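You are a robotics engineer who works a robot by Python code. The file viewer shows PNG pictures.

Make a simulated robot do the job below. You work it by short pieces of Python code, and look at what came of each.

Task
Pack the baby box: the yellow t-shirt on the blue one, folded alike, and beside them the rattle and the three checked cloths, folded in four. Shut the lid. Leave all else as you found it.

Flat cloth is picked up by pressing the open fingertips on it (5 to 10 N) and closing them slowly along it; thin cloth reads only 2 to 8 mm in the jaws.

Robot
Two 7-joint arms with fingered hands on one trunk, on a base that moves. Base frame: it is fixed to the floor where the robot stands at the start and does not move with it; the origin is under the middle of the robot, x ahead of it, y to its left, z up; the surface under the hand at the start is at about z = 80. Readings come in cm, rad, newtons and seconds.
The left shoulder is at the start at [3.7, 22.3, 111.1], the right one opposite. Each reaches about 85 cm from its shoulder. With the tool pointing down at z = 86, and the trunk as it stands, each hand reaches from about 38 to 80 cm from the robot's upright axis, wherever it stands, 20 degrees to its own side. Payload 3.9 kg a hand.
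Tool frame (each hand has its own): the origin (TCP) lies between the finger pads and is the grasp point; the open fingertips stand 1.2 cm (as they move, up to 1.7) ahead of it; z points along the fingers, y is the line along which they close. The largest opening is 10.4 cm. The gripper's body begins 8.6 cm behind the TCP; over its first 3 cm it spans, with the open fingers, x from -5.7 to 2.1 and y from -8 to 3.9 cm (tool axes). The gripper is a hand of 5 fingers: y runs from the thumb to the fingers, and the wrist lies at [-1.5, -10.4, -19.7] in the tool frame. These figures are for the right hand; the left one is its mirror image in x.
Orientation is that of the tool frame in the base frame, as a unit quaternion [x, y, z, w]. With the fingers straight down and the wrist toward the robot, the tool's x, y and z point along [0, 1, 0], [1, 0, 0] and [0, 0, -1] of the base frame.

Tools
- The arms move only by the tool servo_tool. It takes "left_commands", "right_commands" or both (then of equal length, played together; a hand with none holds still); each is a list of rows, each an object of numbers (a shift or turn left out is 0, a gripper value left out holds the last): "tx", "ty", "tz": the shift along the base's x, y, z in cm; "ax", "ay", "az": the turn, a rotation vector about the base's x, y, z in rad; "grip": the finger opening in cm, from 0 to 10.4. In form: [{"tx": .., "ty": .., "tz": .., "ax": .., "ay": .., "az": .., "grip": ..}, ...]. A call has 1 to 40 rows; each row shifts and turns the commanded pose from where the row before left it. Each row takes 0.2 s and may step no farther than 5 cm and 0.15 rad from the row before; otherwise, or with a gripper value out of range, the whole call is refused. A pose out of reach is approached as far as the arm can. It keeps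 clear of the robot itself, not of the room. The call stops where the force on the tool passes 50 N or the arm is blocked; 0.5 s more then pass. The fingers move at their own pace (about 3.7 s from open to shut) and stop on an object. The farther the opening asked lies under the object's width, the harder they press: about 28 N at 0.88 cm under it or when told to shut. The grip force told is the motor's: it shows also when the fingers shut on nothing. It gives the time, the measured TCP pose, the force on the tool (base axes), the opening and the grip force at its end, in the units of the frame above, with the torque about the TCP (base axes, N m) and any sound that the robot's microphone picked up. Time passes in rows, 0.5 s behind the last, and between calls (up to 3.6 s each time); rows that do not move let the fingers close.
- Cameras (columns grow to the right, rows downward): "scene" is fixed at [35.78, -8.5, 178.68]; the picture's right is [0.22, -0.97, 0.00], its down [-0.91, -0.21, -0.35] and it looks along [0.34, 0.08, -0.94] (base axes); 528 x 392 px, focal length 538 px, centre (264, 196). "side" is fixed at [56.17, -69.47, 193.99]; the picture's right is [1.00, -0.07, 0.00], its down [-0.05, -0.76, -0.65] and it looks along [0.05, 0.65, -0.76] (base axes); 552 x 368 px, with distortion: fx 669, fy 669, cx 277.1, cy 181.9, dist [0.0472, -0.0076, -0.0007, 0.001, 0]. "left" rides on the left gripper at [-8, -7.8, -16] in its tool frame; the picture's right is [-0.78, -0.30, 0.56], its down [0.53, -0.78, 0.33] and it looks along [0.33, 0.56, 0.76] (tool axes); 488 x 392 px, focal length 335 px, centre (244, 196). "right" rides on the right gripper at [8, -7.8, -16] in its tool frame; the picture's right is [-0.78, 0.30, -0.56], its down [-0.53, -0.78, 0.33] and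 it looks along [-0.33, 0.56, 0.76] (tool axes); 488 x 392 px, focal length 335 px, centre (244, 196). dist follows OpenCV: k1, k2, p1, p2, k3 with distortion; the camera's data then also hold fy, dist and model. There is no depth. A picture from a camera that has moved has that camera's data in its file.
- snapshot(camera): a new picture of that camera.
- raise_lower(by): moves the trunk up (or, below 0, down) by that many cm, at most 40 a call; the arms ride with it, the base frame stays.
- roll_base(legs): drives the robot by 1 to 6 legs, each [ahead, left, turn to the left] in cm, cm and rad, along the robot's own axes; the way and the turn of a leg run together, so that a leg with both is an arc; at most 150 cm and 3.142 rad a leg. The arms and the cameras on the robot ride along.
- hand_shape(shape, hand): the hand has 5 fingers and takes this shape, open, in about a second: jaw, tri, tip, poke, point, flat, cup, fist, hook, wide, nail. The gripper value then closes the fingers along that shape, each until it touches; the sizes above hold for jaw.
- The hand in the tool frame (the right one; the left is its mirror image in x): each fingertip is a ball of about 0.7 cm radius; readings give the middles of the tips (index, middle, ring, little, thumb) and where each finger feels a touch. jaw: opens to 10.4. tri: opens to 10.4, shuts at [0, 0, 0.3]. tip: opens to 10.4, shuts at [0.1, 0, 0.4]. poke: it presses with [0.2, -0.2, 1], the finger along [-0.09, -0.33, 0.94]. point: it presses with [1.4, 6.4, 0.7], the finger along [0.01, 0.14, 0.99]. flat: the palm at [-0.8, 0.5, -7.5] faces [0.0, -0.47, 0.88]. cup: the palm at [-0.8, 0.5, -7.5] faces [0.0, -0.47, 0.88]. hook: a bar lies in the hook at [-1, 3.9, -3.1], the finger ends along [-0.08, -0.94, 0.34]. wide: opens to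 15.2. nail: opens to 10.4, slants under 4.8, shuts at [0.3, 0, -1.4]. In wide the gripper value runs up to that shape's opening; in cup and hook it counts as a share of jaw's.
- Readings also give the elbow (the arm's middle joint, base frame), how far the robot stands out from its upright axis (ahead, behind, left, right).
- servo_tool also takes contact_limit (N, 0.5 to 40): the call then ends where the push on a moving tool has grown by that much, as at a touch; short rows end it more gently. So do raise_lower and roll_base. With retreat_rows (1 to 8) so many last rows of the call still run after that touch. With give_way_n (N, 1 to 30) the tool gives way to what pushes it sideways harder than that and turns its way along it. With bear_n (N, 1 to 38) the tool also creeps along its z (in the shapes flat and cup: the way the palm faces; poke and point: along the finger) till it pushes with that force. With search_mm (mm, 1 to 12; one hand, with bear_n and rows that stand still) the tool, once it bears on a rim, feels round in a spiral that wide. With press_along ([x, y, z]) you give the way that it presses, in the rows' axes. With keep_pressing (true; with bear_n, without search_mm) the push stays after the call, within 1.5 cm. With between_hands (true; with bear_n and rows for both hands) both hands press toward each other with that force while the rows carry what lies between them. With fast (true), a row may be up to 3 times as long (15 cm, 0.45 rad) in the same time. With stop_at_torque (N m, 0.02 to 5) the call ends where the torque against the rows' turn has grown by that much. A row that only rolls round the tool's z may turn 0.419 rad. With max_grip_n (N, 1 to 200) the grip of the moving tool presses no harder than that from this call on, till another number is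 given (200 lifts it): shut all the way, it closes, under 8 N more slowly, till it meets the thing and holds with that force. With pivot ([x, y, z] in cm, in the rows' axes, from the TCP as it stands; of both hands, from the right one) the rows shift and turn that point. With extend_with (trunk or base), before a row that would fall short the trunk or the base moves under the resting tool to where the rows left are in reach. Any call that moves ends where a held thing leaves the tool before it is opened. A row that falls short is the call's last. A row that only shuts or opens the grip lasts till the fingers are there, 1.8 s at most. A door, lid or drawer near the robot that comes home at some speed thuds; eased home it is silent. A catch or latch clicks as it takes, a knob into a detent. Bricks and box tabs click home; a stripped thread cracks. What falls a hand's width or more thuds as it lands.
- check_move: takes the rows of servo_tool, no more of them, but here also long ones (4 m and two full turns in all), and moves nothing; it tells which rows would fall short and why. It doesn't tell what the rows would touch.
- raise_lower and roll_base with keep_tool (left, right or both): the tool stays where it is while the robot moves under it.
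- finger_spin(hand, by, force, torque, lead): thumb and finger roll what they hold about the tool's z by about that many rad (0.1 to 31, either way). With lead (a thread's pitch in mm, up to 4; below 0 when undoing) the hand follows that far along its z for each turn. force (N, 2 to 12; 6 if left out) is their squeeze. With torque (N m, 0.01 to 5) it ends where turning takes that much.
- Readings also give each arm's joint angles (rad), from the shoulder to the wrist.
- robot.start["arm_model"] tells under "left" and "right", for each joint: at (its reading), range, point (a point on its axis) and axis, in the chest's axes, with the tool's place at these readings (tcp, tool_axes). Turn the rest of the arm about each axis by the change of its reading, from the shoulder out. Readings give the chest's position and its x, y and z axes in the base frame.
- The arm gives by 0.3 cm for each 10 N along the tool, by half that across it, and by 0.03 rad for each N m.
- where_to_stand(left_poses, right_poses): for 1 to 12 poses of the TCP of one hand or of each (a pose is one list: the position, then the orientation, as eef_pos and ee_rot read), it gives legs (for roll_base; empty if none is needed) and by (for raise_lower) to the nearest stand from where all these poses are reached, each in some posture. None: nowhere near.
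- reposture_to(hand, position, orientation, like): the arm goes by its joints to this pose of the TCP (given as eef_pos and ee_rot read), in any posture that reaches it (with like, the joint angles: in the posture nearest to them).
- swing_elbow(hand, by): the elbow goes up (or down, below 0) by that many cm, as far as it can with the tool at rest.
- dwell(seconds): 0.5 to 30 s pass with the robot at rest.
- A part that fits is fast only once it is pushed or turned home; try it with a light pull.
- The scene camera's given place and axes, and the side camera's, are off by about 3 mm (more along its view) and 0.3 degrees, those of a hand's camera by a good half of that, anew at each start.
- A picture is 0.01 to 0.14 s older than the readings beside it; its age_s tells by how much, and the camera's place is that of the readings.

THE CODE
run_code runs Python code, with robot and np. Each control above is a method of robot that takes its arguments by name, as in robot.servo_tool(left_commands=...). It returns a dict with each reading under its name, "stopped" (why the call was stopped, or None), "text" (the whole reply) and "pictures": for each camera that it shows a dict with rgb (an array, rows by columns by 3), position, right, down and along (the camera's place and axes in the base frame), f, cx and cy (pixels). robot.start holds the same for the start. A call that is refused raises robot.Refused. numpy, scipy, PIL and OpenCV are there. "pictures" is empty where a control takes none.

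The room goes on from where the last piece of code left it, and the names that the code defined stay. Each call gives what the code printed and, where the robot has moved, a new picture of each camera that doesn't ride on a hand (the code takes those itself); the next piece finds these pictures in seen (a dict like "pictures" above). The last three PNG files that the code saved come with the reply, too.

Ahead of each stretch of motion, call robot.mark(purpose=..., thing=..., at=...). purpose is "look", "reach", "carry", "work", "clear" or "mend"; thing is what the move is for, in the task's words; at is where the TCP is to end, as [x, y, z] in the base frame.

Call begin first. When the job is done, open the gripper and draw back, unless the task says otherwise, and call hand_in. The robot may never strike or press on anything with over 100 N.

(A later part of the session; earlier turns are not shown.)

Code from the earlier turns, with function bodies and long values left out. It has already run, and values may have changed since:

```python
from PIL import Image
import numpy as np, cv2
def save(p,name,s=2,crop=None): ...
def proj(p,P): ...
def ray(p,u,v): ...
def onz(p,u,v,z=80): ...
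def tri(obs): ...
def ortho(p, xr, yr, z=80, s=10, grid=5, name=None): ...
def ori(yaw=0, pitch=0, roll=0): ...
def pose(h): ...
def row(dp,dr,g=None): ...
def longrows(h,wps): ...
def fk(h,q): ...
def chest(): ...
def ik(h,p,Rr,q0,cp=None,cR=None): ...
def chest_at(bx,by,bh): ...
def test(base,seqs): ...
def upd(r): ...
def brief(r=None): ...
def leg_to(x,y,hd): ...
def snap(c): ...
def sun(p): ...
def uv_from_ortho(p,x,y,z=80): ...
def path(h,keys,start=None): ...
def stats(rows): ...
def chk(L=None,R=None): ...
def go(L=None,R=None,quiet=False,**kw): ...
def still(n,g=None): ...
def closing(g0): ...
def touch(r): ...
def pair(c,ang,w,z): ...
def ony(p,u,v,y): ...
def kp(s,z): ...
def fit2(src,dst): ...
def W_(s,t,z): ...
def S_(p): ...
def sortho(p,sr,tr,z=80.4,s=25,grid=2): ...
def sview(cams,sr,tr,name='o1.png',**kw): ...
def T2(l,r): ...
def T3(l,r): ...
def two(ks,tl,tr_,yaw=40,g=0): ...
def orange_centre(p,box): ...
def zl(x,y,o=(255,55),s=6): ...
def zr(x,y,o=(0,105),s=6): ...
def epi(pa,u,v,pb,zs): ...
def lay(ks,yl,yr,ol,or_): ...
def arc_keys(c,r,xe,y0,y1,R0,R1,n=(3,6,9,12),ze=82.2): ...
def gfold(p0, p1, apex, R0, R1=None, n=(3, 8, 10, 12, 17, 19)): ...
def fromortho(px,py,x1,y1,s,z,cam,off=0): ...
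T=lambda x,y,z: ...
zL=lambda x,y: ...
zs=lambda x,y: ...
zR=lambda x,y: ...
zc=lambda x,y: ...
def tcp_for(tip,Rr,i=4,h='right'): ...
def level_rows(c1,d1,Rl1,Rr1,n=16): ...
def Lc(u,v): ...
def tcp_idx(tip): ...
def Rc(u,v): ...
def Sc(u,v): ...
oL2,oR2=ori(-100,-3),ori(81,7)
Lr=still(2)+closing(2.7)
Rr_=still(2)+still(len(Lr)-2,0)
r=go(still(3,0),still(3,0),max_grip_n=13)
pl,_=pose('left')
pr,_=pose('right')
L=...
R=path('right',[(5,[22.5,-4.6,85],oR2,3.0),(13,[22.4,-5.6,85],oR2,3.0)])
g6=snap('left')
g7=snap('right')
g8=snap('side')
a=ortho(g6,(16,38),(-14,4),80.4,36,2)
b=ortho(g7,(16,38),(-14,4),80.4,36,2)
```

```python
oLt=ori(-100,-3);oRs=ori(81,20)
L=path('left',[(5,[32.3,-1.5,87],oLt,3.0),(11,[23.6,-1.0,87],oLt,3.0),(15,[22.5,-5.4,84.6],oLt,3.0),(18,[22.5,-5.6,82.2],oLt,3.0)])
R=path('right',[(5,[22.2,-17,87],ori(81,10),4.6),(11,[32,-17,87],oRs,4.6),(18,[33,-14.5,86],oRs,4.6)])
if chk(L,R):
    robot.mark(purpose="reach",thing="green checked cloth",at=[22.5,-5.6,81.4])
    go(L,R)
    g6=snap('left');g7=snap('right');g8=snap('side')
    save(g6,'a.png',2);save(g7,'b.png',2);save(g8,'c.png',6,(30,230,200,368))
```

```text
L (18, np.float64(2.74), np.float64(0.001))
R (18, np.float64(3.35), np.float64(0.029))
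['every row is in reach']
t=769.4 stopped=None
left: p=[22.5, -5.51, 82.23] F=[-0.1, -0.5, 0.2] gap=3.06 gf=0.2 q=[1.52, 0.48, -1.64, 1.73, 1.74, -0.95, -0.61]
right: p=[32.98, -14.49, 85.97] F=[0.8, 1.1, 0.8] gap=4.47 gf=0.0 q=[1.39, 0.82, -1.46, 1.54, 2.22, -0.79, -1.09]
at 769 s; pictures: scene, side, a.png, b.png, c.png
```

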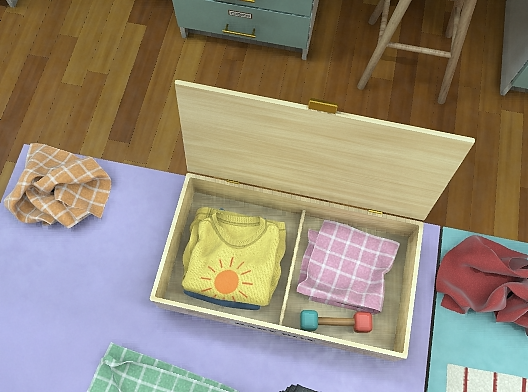

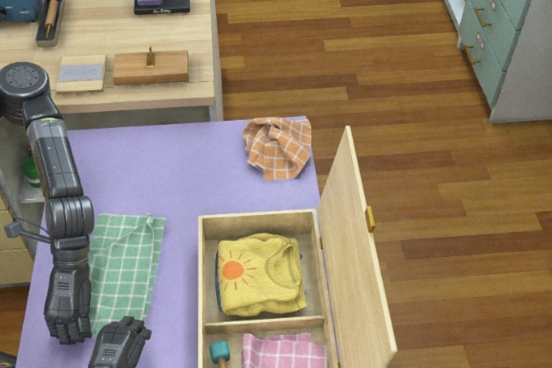

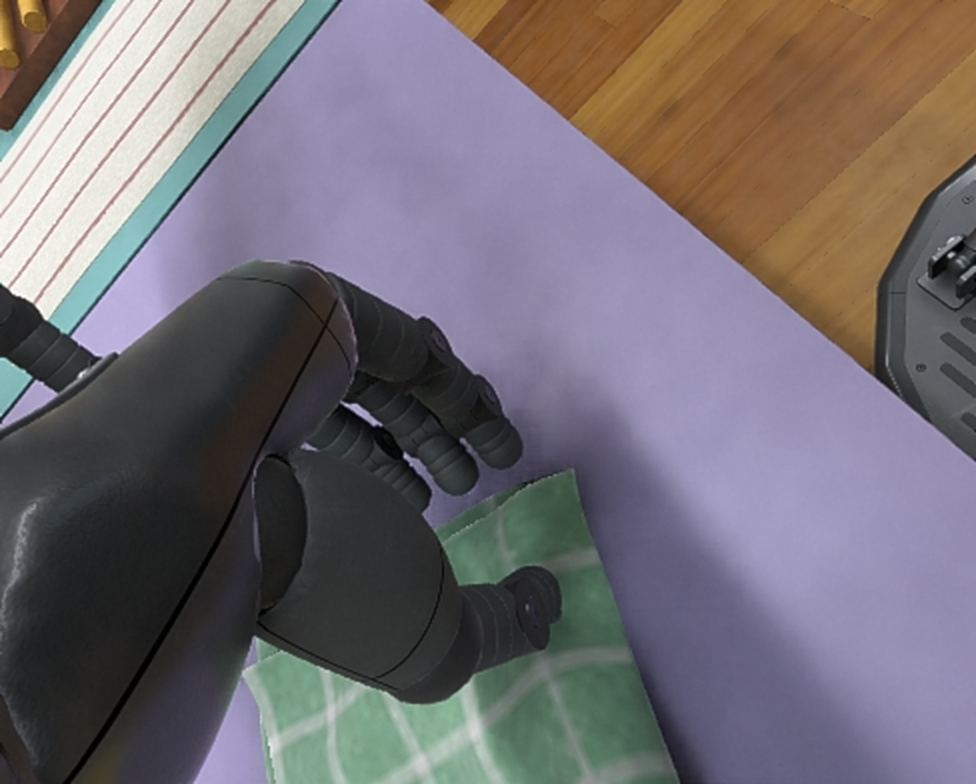

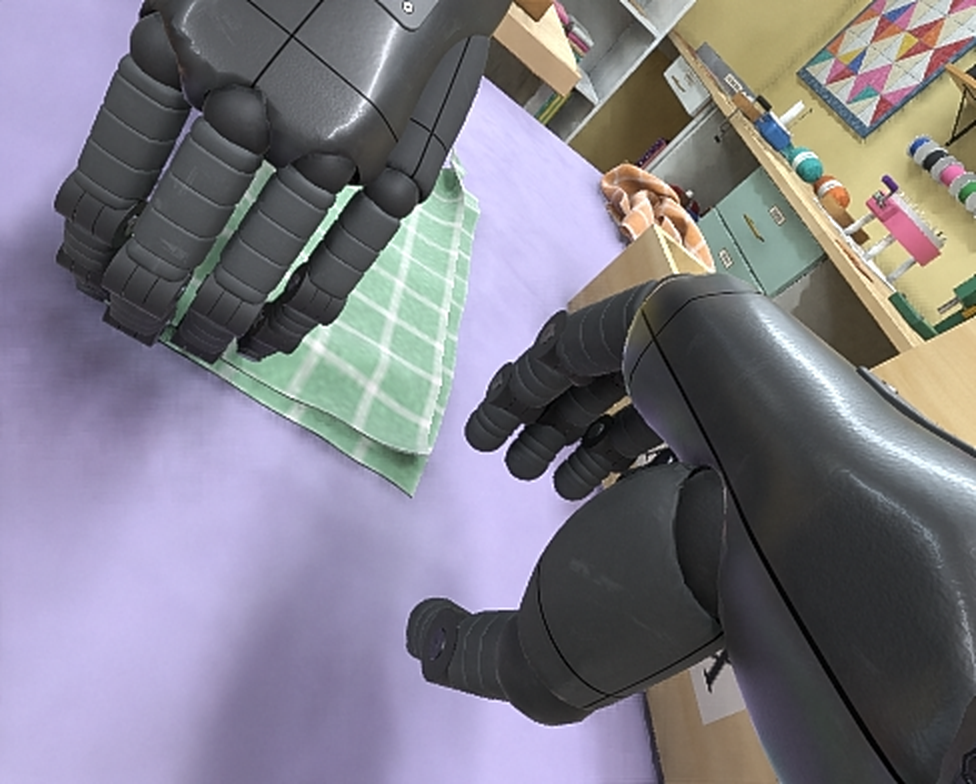

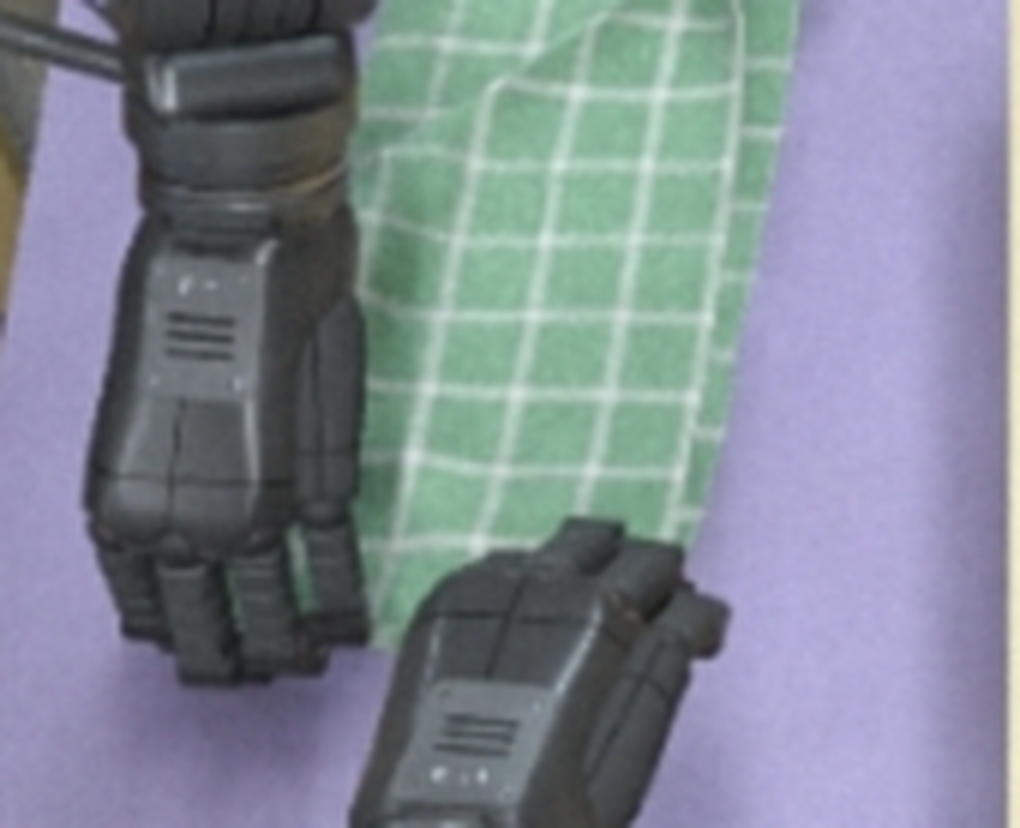

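```python
go([row([0,0.15,-0.3],[0,0,0],3.0)]+still(4),bear_n=7)
r=go(closing(3.0),bear_n=7,max_grip_n=15)
if r['stopped']: r=go(still(4,0),bear_n=6,max_grip_n=15)
pl,_=pose('left')
robot.mark(purpose="work",thing="green checked cloth",at=[22.9,-2.5,88.5])
go(path('left',[(7,[pl[0]+0.4,pl[1]+2.6,88.3],oLt,0)]))
g6=snap('left');g7=snap('right');g8=snap('side')
save(g6,'a.png',2);save(g7,'b.png',2);save(g8,'c.png',6,(30,200,200,368))
```

```text
t=770.7 stopped=None
left: p=[22.5, -5.46, 81.29] F=[-1.1, -0.7, 7.3] gap=3.08 gf=0.0 q=[1.49, 0.49, -1.64, 1.72, 1.74, -0.94, -0.63]
right: p=[32.96, -14.52, 85.97] F=[0.9, 1.2, 0.9] gap=4.47 gf=0.1 q=[1.39, 0.82, -1.46, 1.54, 2.22, -0.79, -1.09]
t=773.4 stopped=None
left: p=[22.55, -5.52, 81.18] F=[0.0, -2.2, 6.9] gap=1.06 gf=14.6 q=[1.49, 0.48, -1.64, 1.72, 1.73, -0.94, -0.63]
right: p=[32.97, -14.54, 85.97] F=[0.7, 1.3, 0.6] gap=4.47 gf=0.0 q=[1.39, 0.82, -1.46, 1.54, 2.22, -0.79, -1.09]
t=774.6 stopped=stopped in row 4 (left hand): the held thing left the tool; the commanded pose is now the measured one
left: p=[22.75, -4.01, 84.45] F=[-0.1, -0.5, 0.1] gap=0.0 gf=6.6 q=[1.54, 0.53, -1.6, 1.76, 1.78, -1.0, -0.63]
right: p=[32.98, -14.51, 85.99] F=[1.0, 1.0, 0.6] gap=4.47 gf=0.0 q=[1.39, 0.82, -1.46, 1.54, 2.22, -0.79, -1.09]
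at 775 s; pictures: scene, side, a.png, b.png, c.png
```

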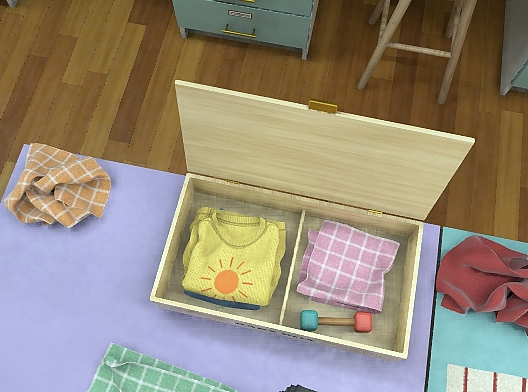

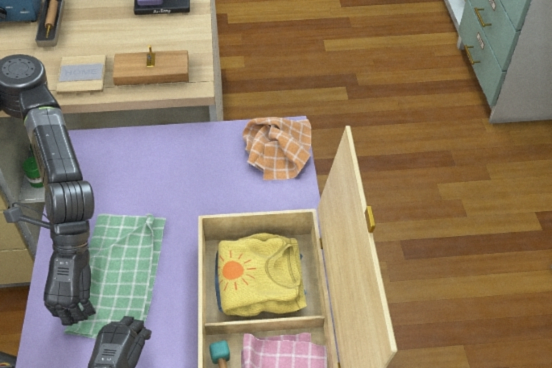

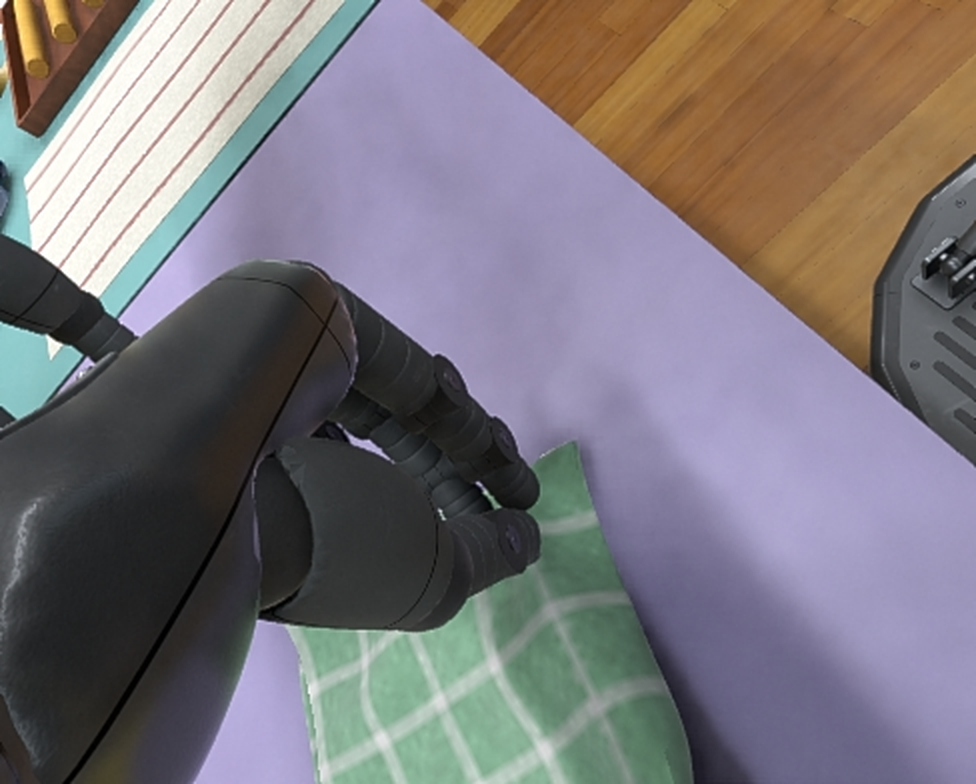

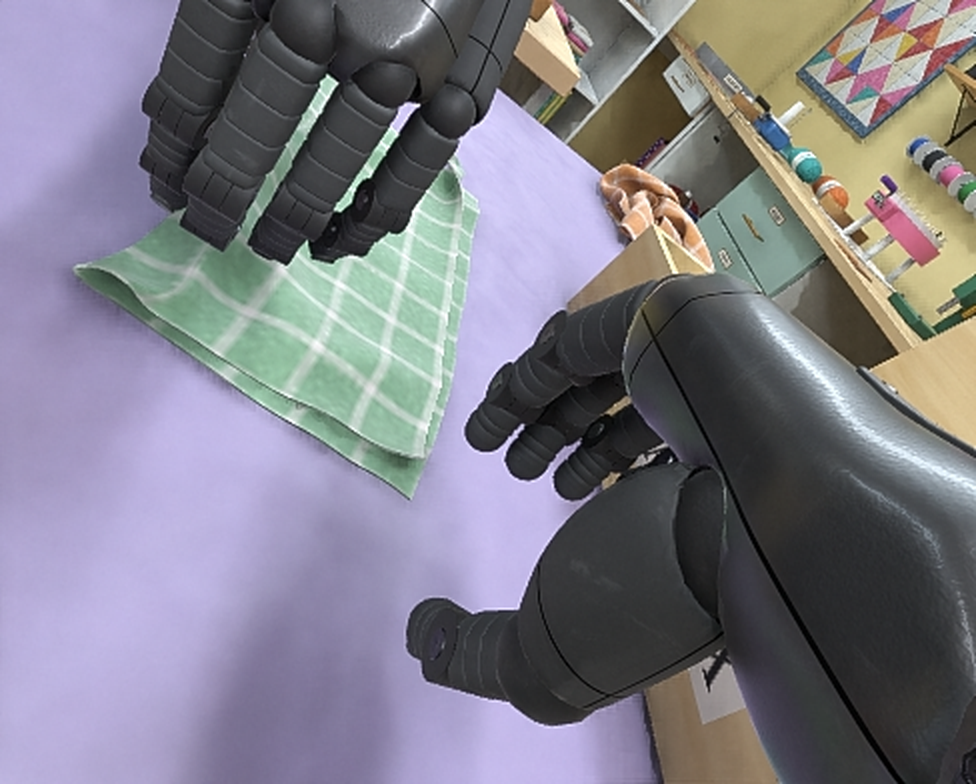

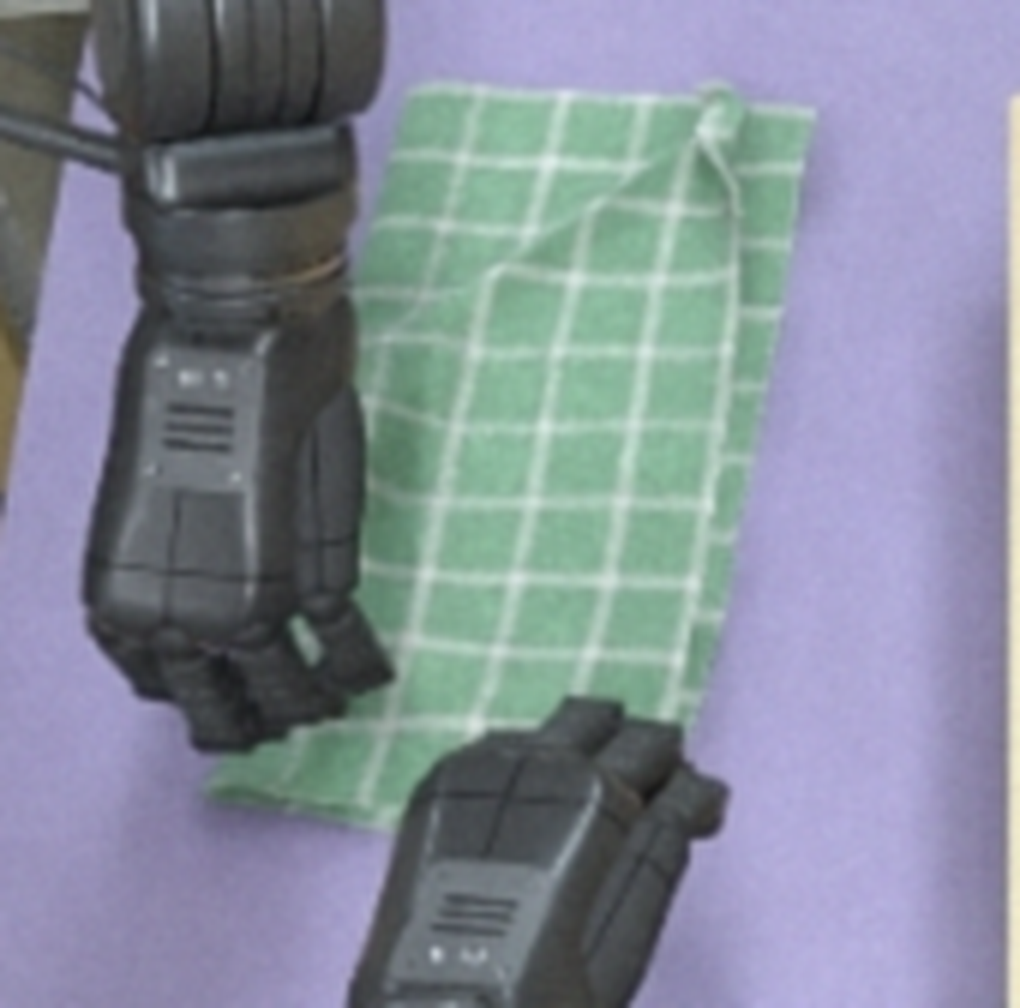

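```python
g6=snap('left');g7=snap('right');g8=snap('side')
print(tri([(g6,575/2,441/2),(g7,75/2,268/2),(g8,30+207/6,200+793/6)]))
save(g7,'a.png',8,(20,90,150,210));save(g8,'b.png',14,(55,310,115,350));save(g6,'c.png',6,(240,190,360,320))
```

```text
(array([20.67235038, -6.31818139, 80.37902559]), [array([0.1, 0.7]), array([ 1.1, -0.3]), array([-0.4,  0.4])])
at 775 s; pictures: a.png, b.png, c.png
```

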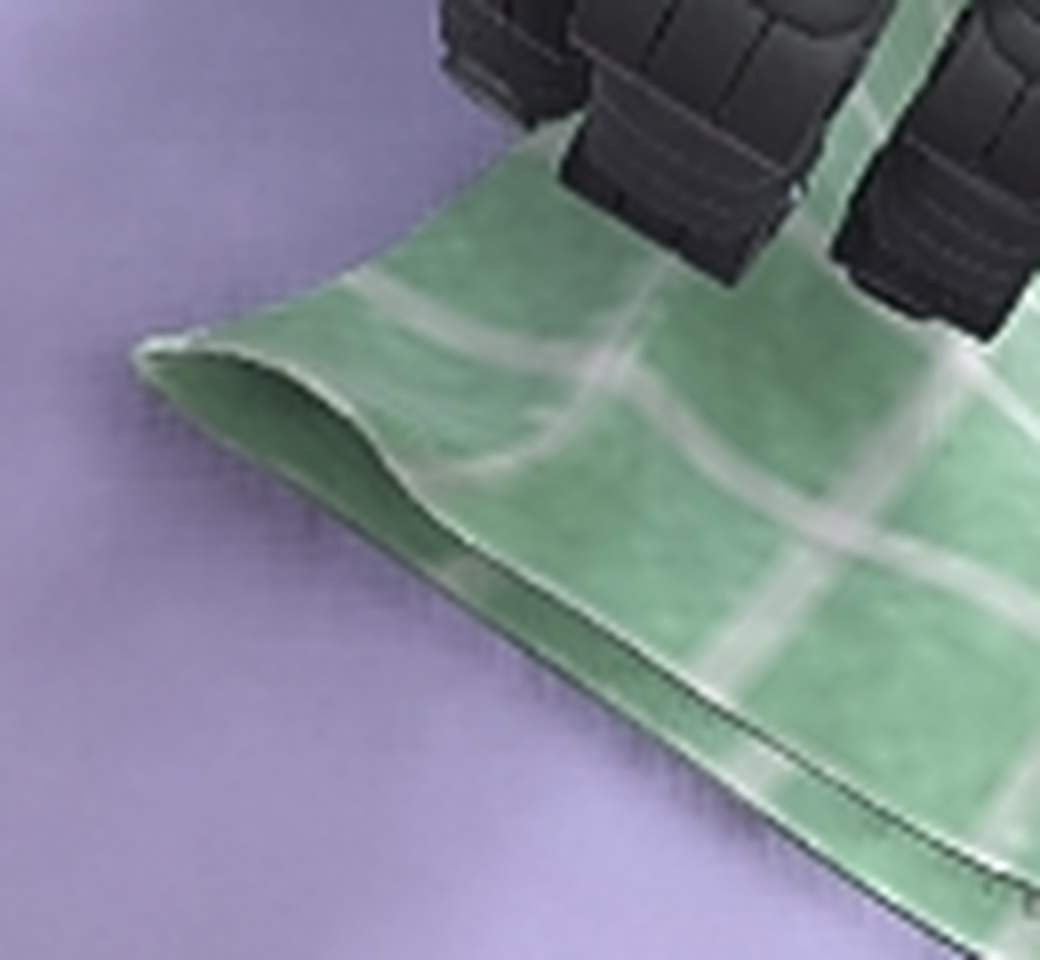

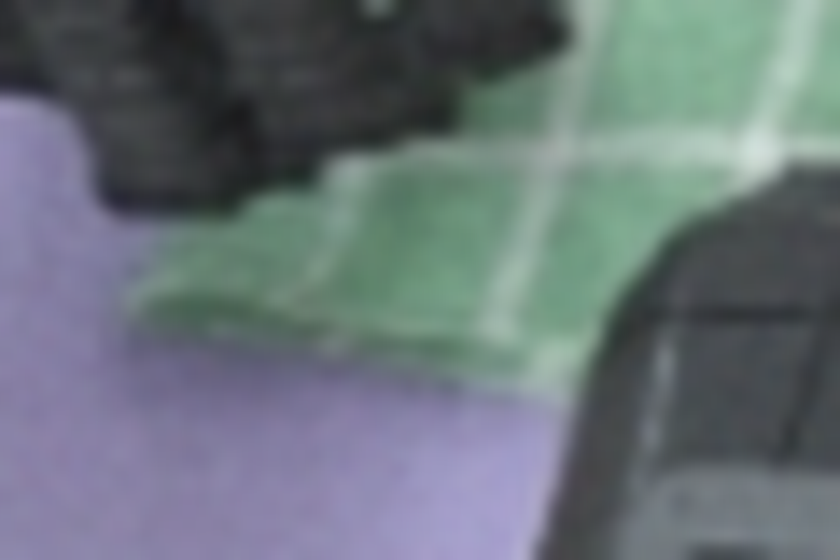

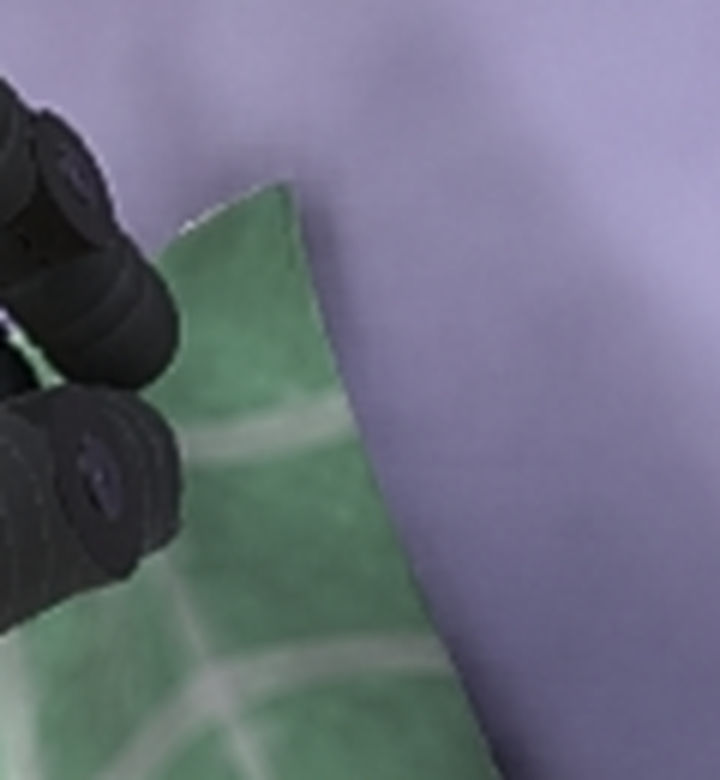

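```python
oX=ori(-13,6)
L=path('left',[(6,[22.6,-3.6,86],ori(-55,2),3.6),(11,[22.8,-3.6,84.5],oX,3.6),(14,[22.85,-3.6,82.1],oX,3.6)])
if chk(L):
    robot.mark(purpose="reach",thing="green checked cloth",at=[22.85,-3.6,81.4])
    go(L,quiet=True)
    g6=snap('left');g7=snap('right');save(g6,'a.png',2);save(g7,'b.png',2);brief()
```

```text
L (14, np.float64(0.96), np.float64(0.147))
['every row is in reach']
t=777.8 stopped=None
left: p=[22.77, -3.6, 82.04] F=[-0.1, -0.3, 0.3] gap=3.48 gf=0.1 q=[1.38, 0.47, -1.65, 2.18, 0.49, -1.49, 1.53]
right: p=[32.98, -14.51, 85.98] F=[1.5, 1.3, 1.0] gap=4.47 gf=0.2 q=[1.39, 0.82, -1.46, 1.54, 2.22, -0.79, -1.09]
at 778 s; pictures: scene, side, a.png, b.png
```

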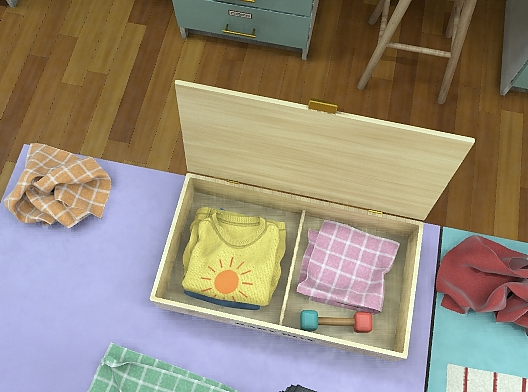

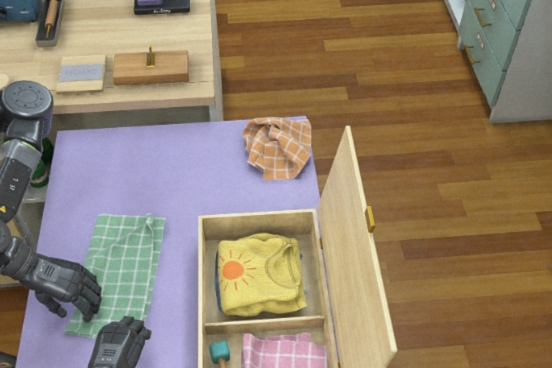

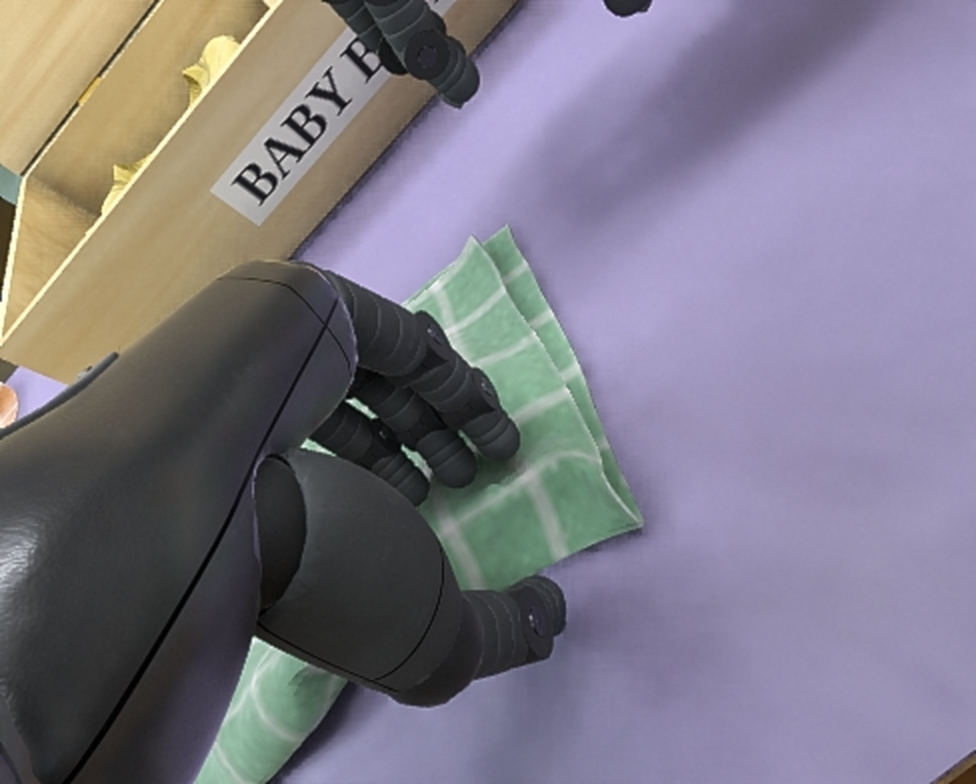

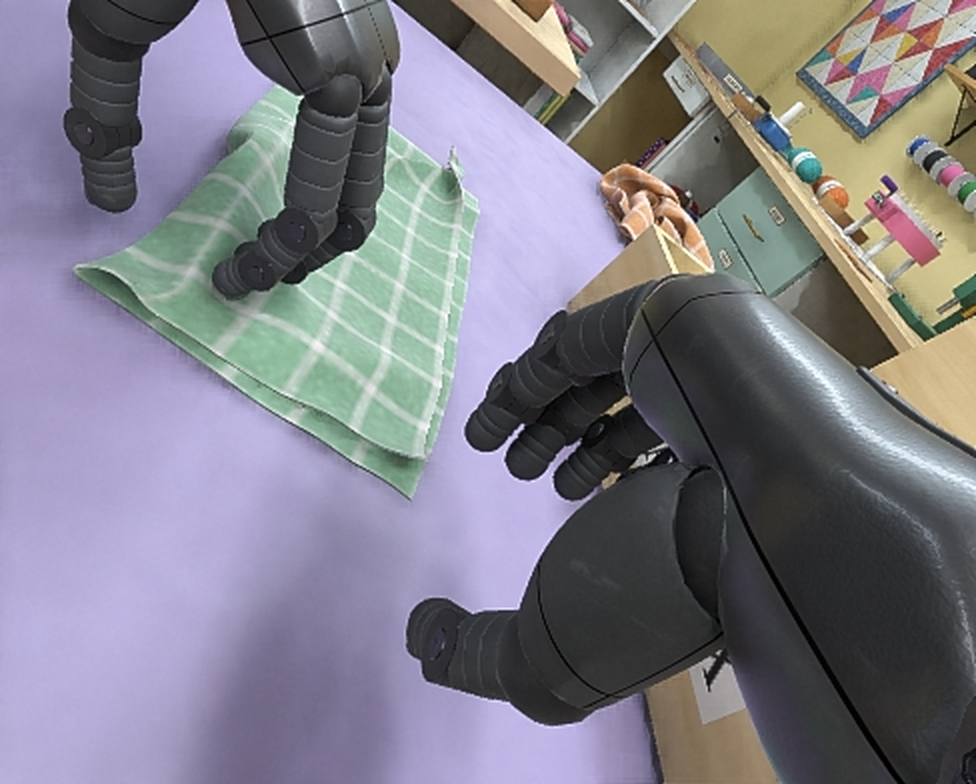

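```python
go(still(4),bear_n=6,press_along=[0,0,-1],quiet=True)
cl=closing(3.6)
for r_ in cl[:6]: r_['tx']=0.4/6*0.975;r_['ty']=-0.4/6*0.22
r=go(cl+still(1,0),bear_n=6,press_along=[0,0,-1],max_grip_n=20)
if r['stopped']: r=go(still(4,0),bear_n=6,press_along=[0,0,-1],max_grip_n=20)
pl,_=pose('left')
robot.mark(purpose="work",thing="green checked cloth",at=[22.9,-1.2,87.5])
go(path('left',[(3,[pl[0]-0.3,pl[1]+0.4,84],ori(-13,6,-3),0),(7,[pl[0]-0.5,pl[1]+2.4,87.3],ori(-13,6,-14),0)]))
g6=snap('left');g7=snap('right');g8=snap('side')
save(g6,'a.png',2);save(g7,'b.png',2);save(g8,'c.png',6,(30,200,200,368))
```

```text
t=782.4 stopped=None
left: p=[23.27, -3.67, 81.18] F=[-0.2, 0.1, 6.5] gap=0.77 gf=19.9 q=[1.35, 0.47, -1.66, 2.15, 0.46, -1.47, 1.52]
right: p=[32.96, -14.5, 85.98] F=[1.2, 1.6, 0.5] gap=4.47 gf=0.1 q=[1.39, 0.82, -1.46, 1.54, 2.22, -0.79, -1.09]
t=784.5 stopped=None
left: p=[22.73, -1.28, 87.02] F=[0.3, -0.7, 0.2] gap=0.7 gf=20.4 q=[1.38, 0.7, -1.5, 2.3, 0.61, -1.29, 1.53]
right: p=[32.98, -14.5, 85.97] F=[1.3, 1.3, 0.4] gap=4.47 gf=0.1 q=[1.39, 0.82, -1.46, 1.54, 2.22, -0.79, -1.09]
at 784 s; pictures: scene, side, a.png, b.png, c.png
```

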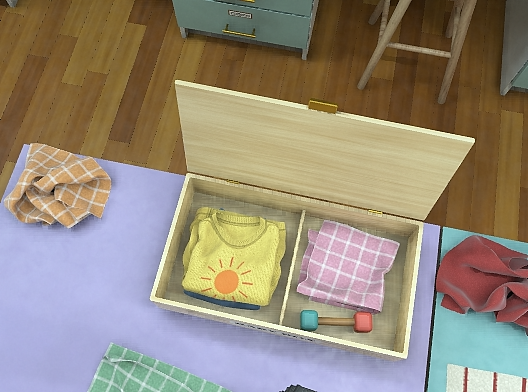

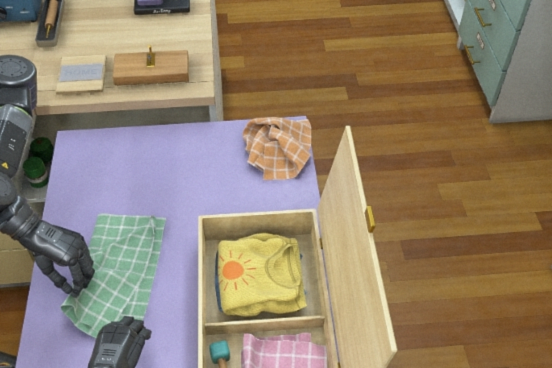

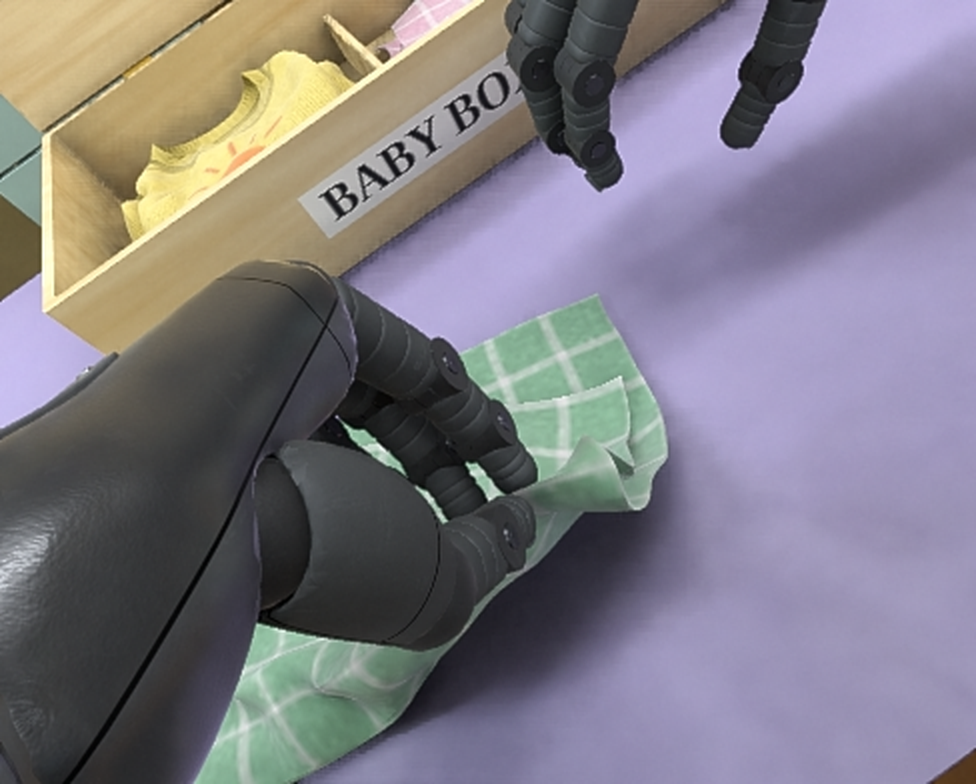

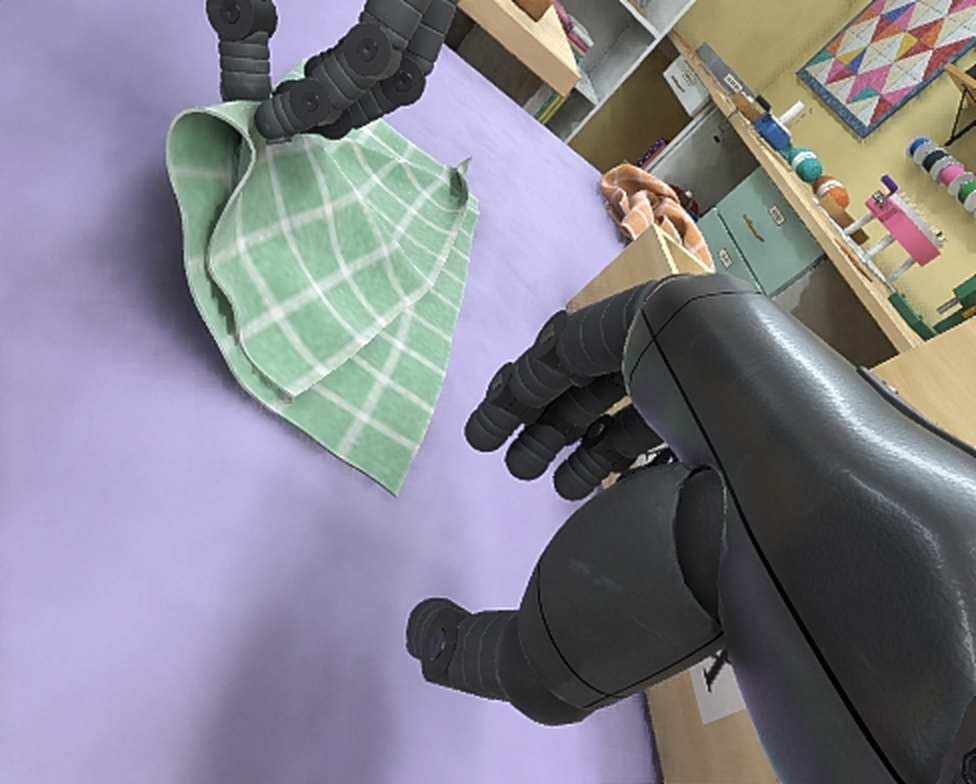

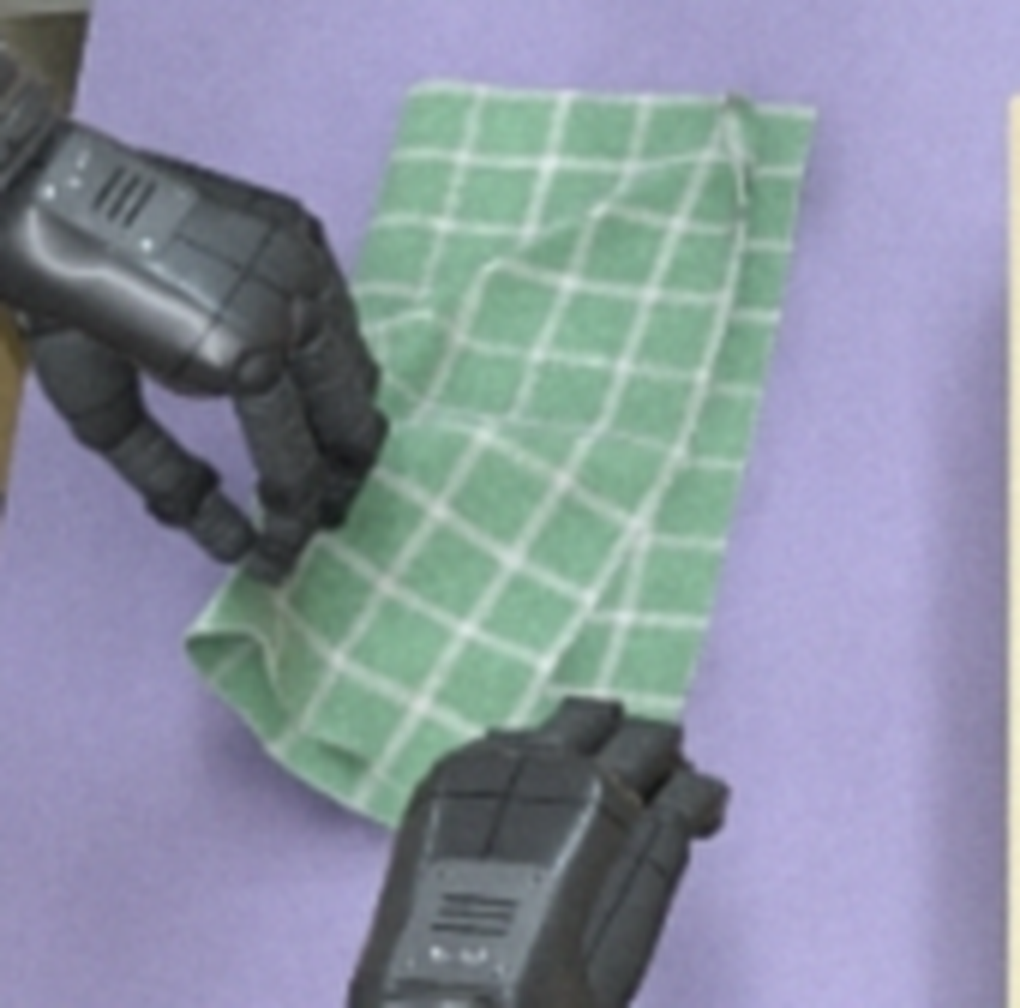

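```python
robot.mark(purpose="mend",thing="green checked cloth",at=[23.4,-3.7,81.7])
go(path('left',[(4,[23.6,-2.9,84.2],ori(-13,6,-4),0),(8,[23.5,-3.7,81.7],ori(-13,6,0),0)]))
g6=snap('left');g7=snap('right');g8=snap('side')
save(g6,'a.png',2);save(g7,'b.png',3,(0,0,300,270));save(g8,'c.png',6,(30,200,200,368))
```

```text
t=786.5 stopped=None
left: p=[23.52, -3.69, 81.65] F=[-0.2, -0.2, 0.5] gap=0.7 gf=19.3 q=[1.36, 0.47, -1.64, 2.15, 0.48, -1.48, 1.51]
right: p=[32.97, -14.53, 85.97] F=[1.0, 1.2, 0.6] gap=4.47 gf=0.0 q=[1.39, 0.82, -1.46, 1.54, 2.22, -0.79, -1.09]
at 786 s; pictures: scene, side, a.png, b.png, c.png
```

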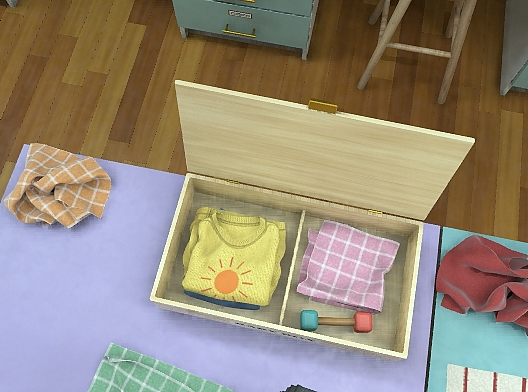

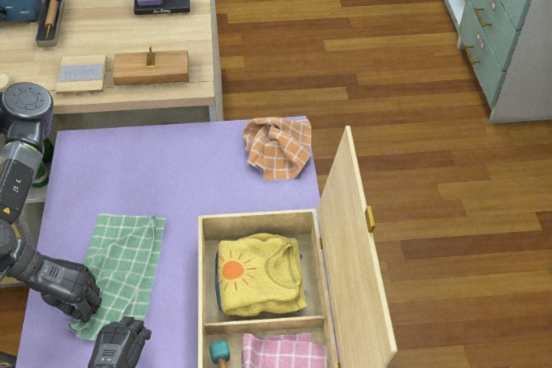

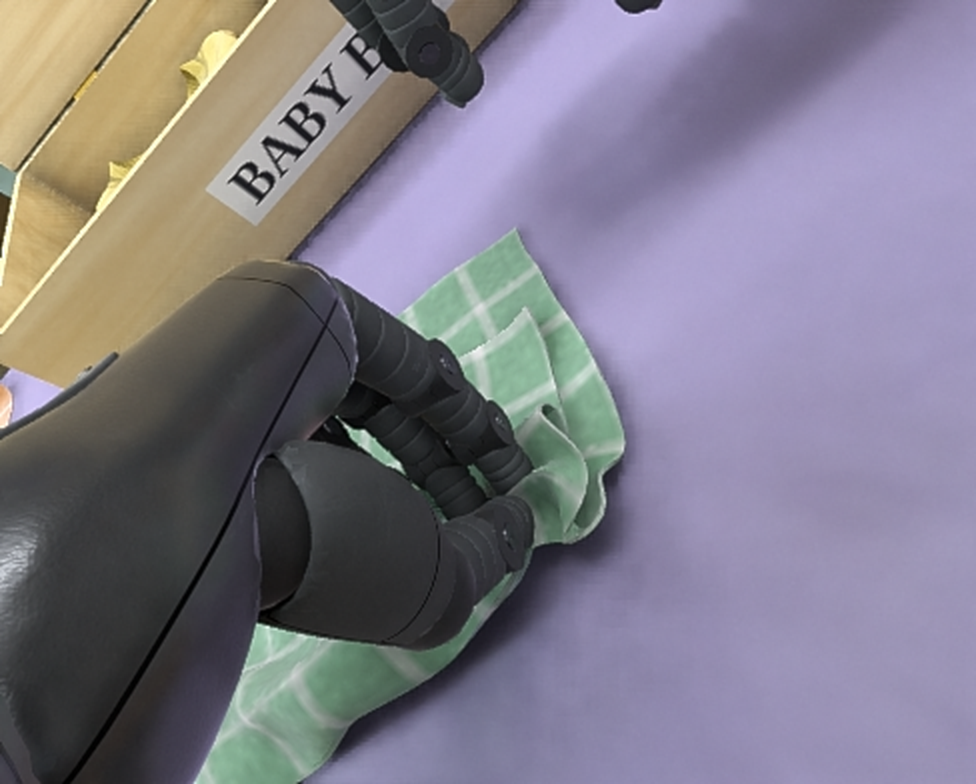

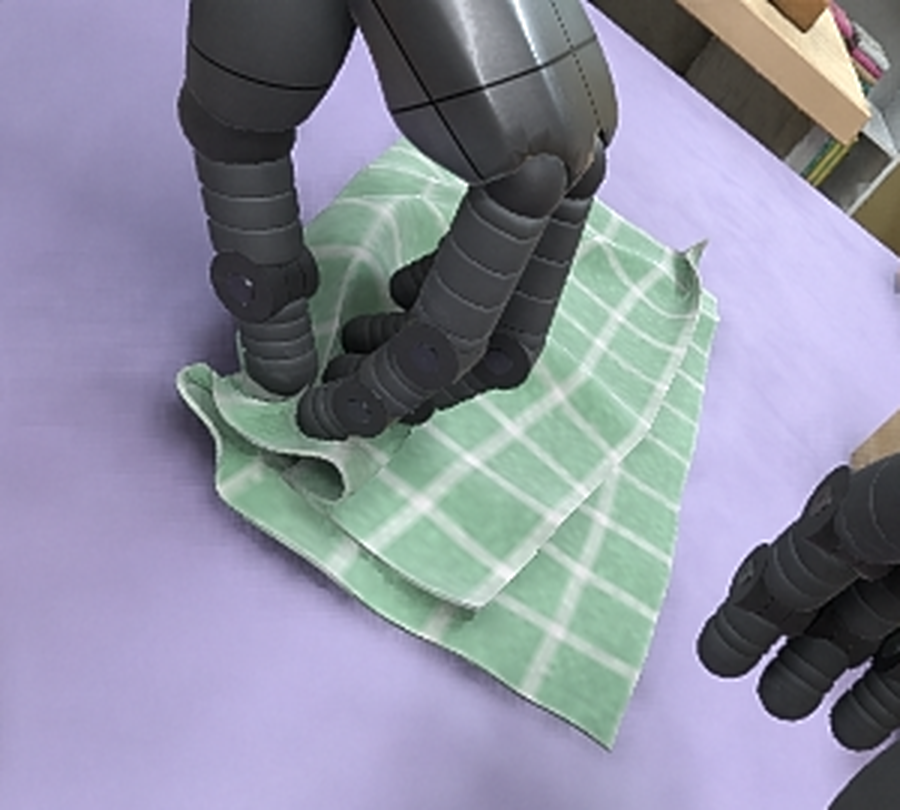

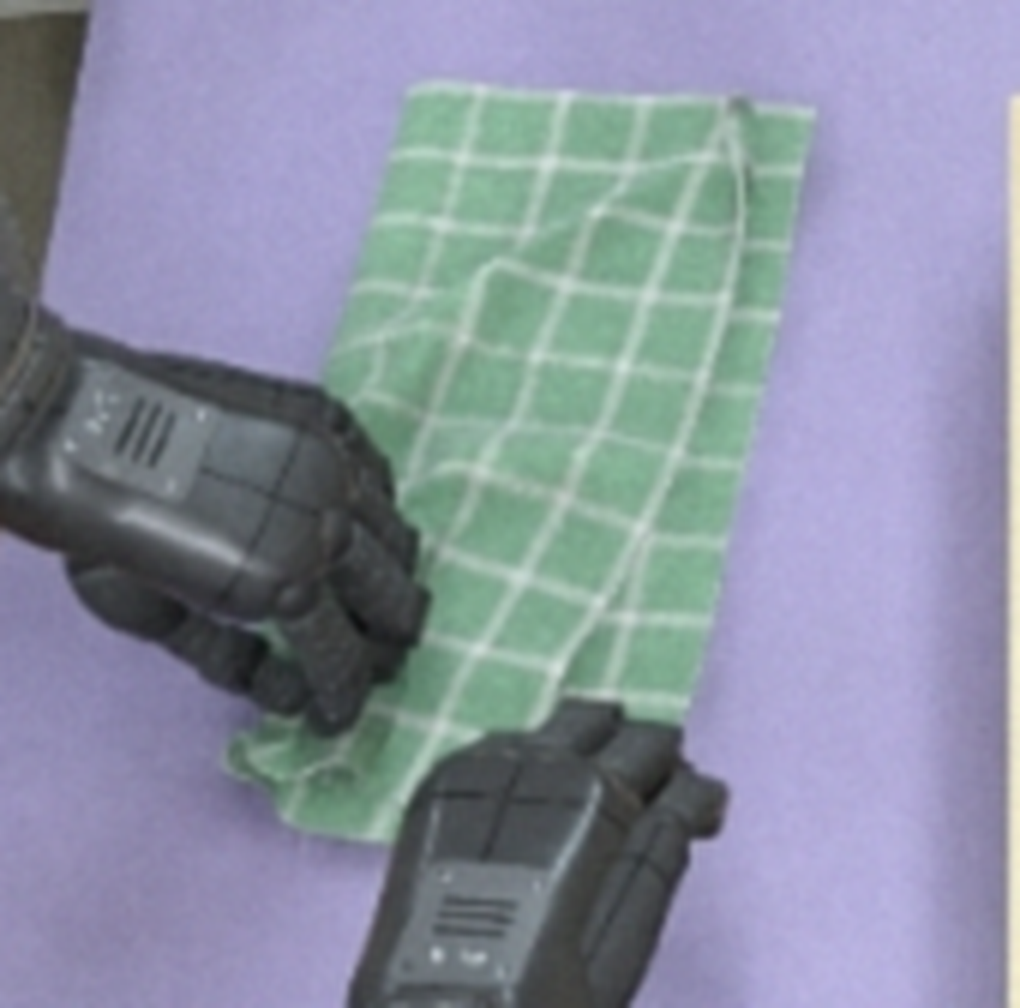

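```python
X,e=tri([(g7,478/3,607/3),(g6,526/2,308/2)]);print('T corner',np.round(X,1),e,'B corner',np.round(tri([(g7,612/3,750/3),(g6,515/2,229/2)])[0],1))
oS=ori(81,16,12)
tip=np.array([X[0]-0.9,X[1]+1.4,81.7])
def tcp_th(t): return np.array(t,float)-oS.apply([-0.05,-1.4,0.3])
L=path('left',[(5,[23.2,-3.6,81.9],ori(-13,32,0),0),(10,[23.2,-3.6,81.9],ori(-13,32,0),0)])
R=path('right',[(7,tcp_th(tip+[0.3,-0.5,2.2]),oS,1.4),(10,tcp_th(tip),oS,1.4)])
if chk(L,R):
    robot.mark(purpose="mend",thing="green checked cloth",at=[33,-6,81.6])
    go(L,R,contact_limit=6)
    g6=snap('left');g7=snap('right');save(g6,'a.png',2);save(g7,'b.png',2)
```

```text
T corner [29.7 -8.  81.1] [array([ 0.5, -0.2]), array([0.6, 0.2])] B corner [34.5 -9.6 80.1]
L (10, np.float64(0.12), np.float64(0.092))
R (10, np.float64(2.06), np.float64(0.032))
['every row is in reach']
t=791.6 stopped=None
left: p=[23.17, -3.57, 81.96] F=[0.2, -0.2, 0.2] gap=0.7 gf=20.4 q=[1.23, 0.49, -1.86, 2.25, -0.25, -1.58, 1.69]
right: p=[29.06, -5.32, 82.39] F=[1.3, 1.2, 0.9] gap=1.34 gf=0.1 q=[1.39, 0.61, -1.57, 1.52, 2.15, -0.74, -0.8]
at 792 s; pictures: scene, side, a.png, b.png
```

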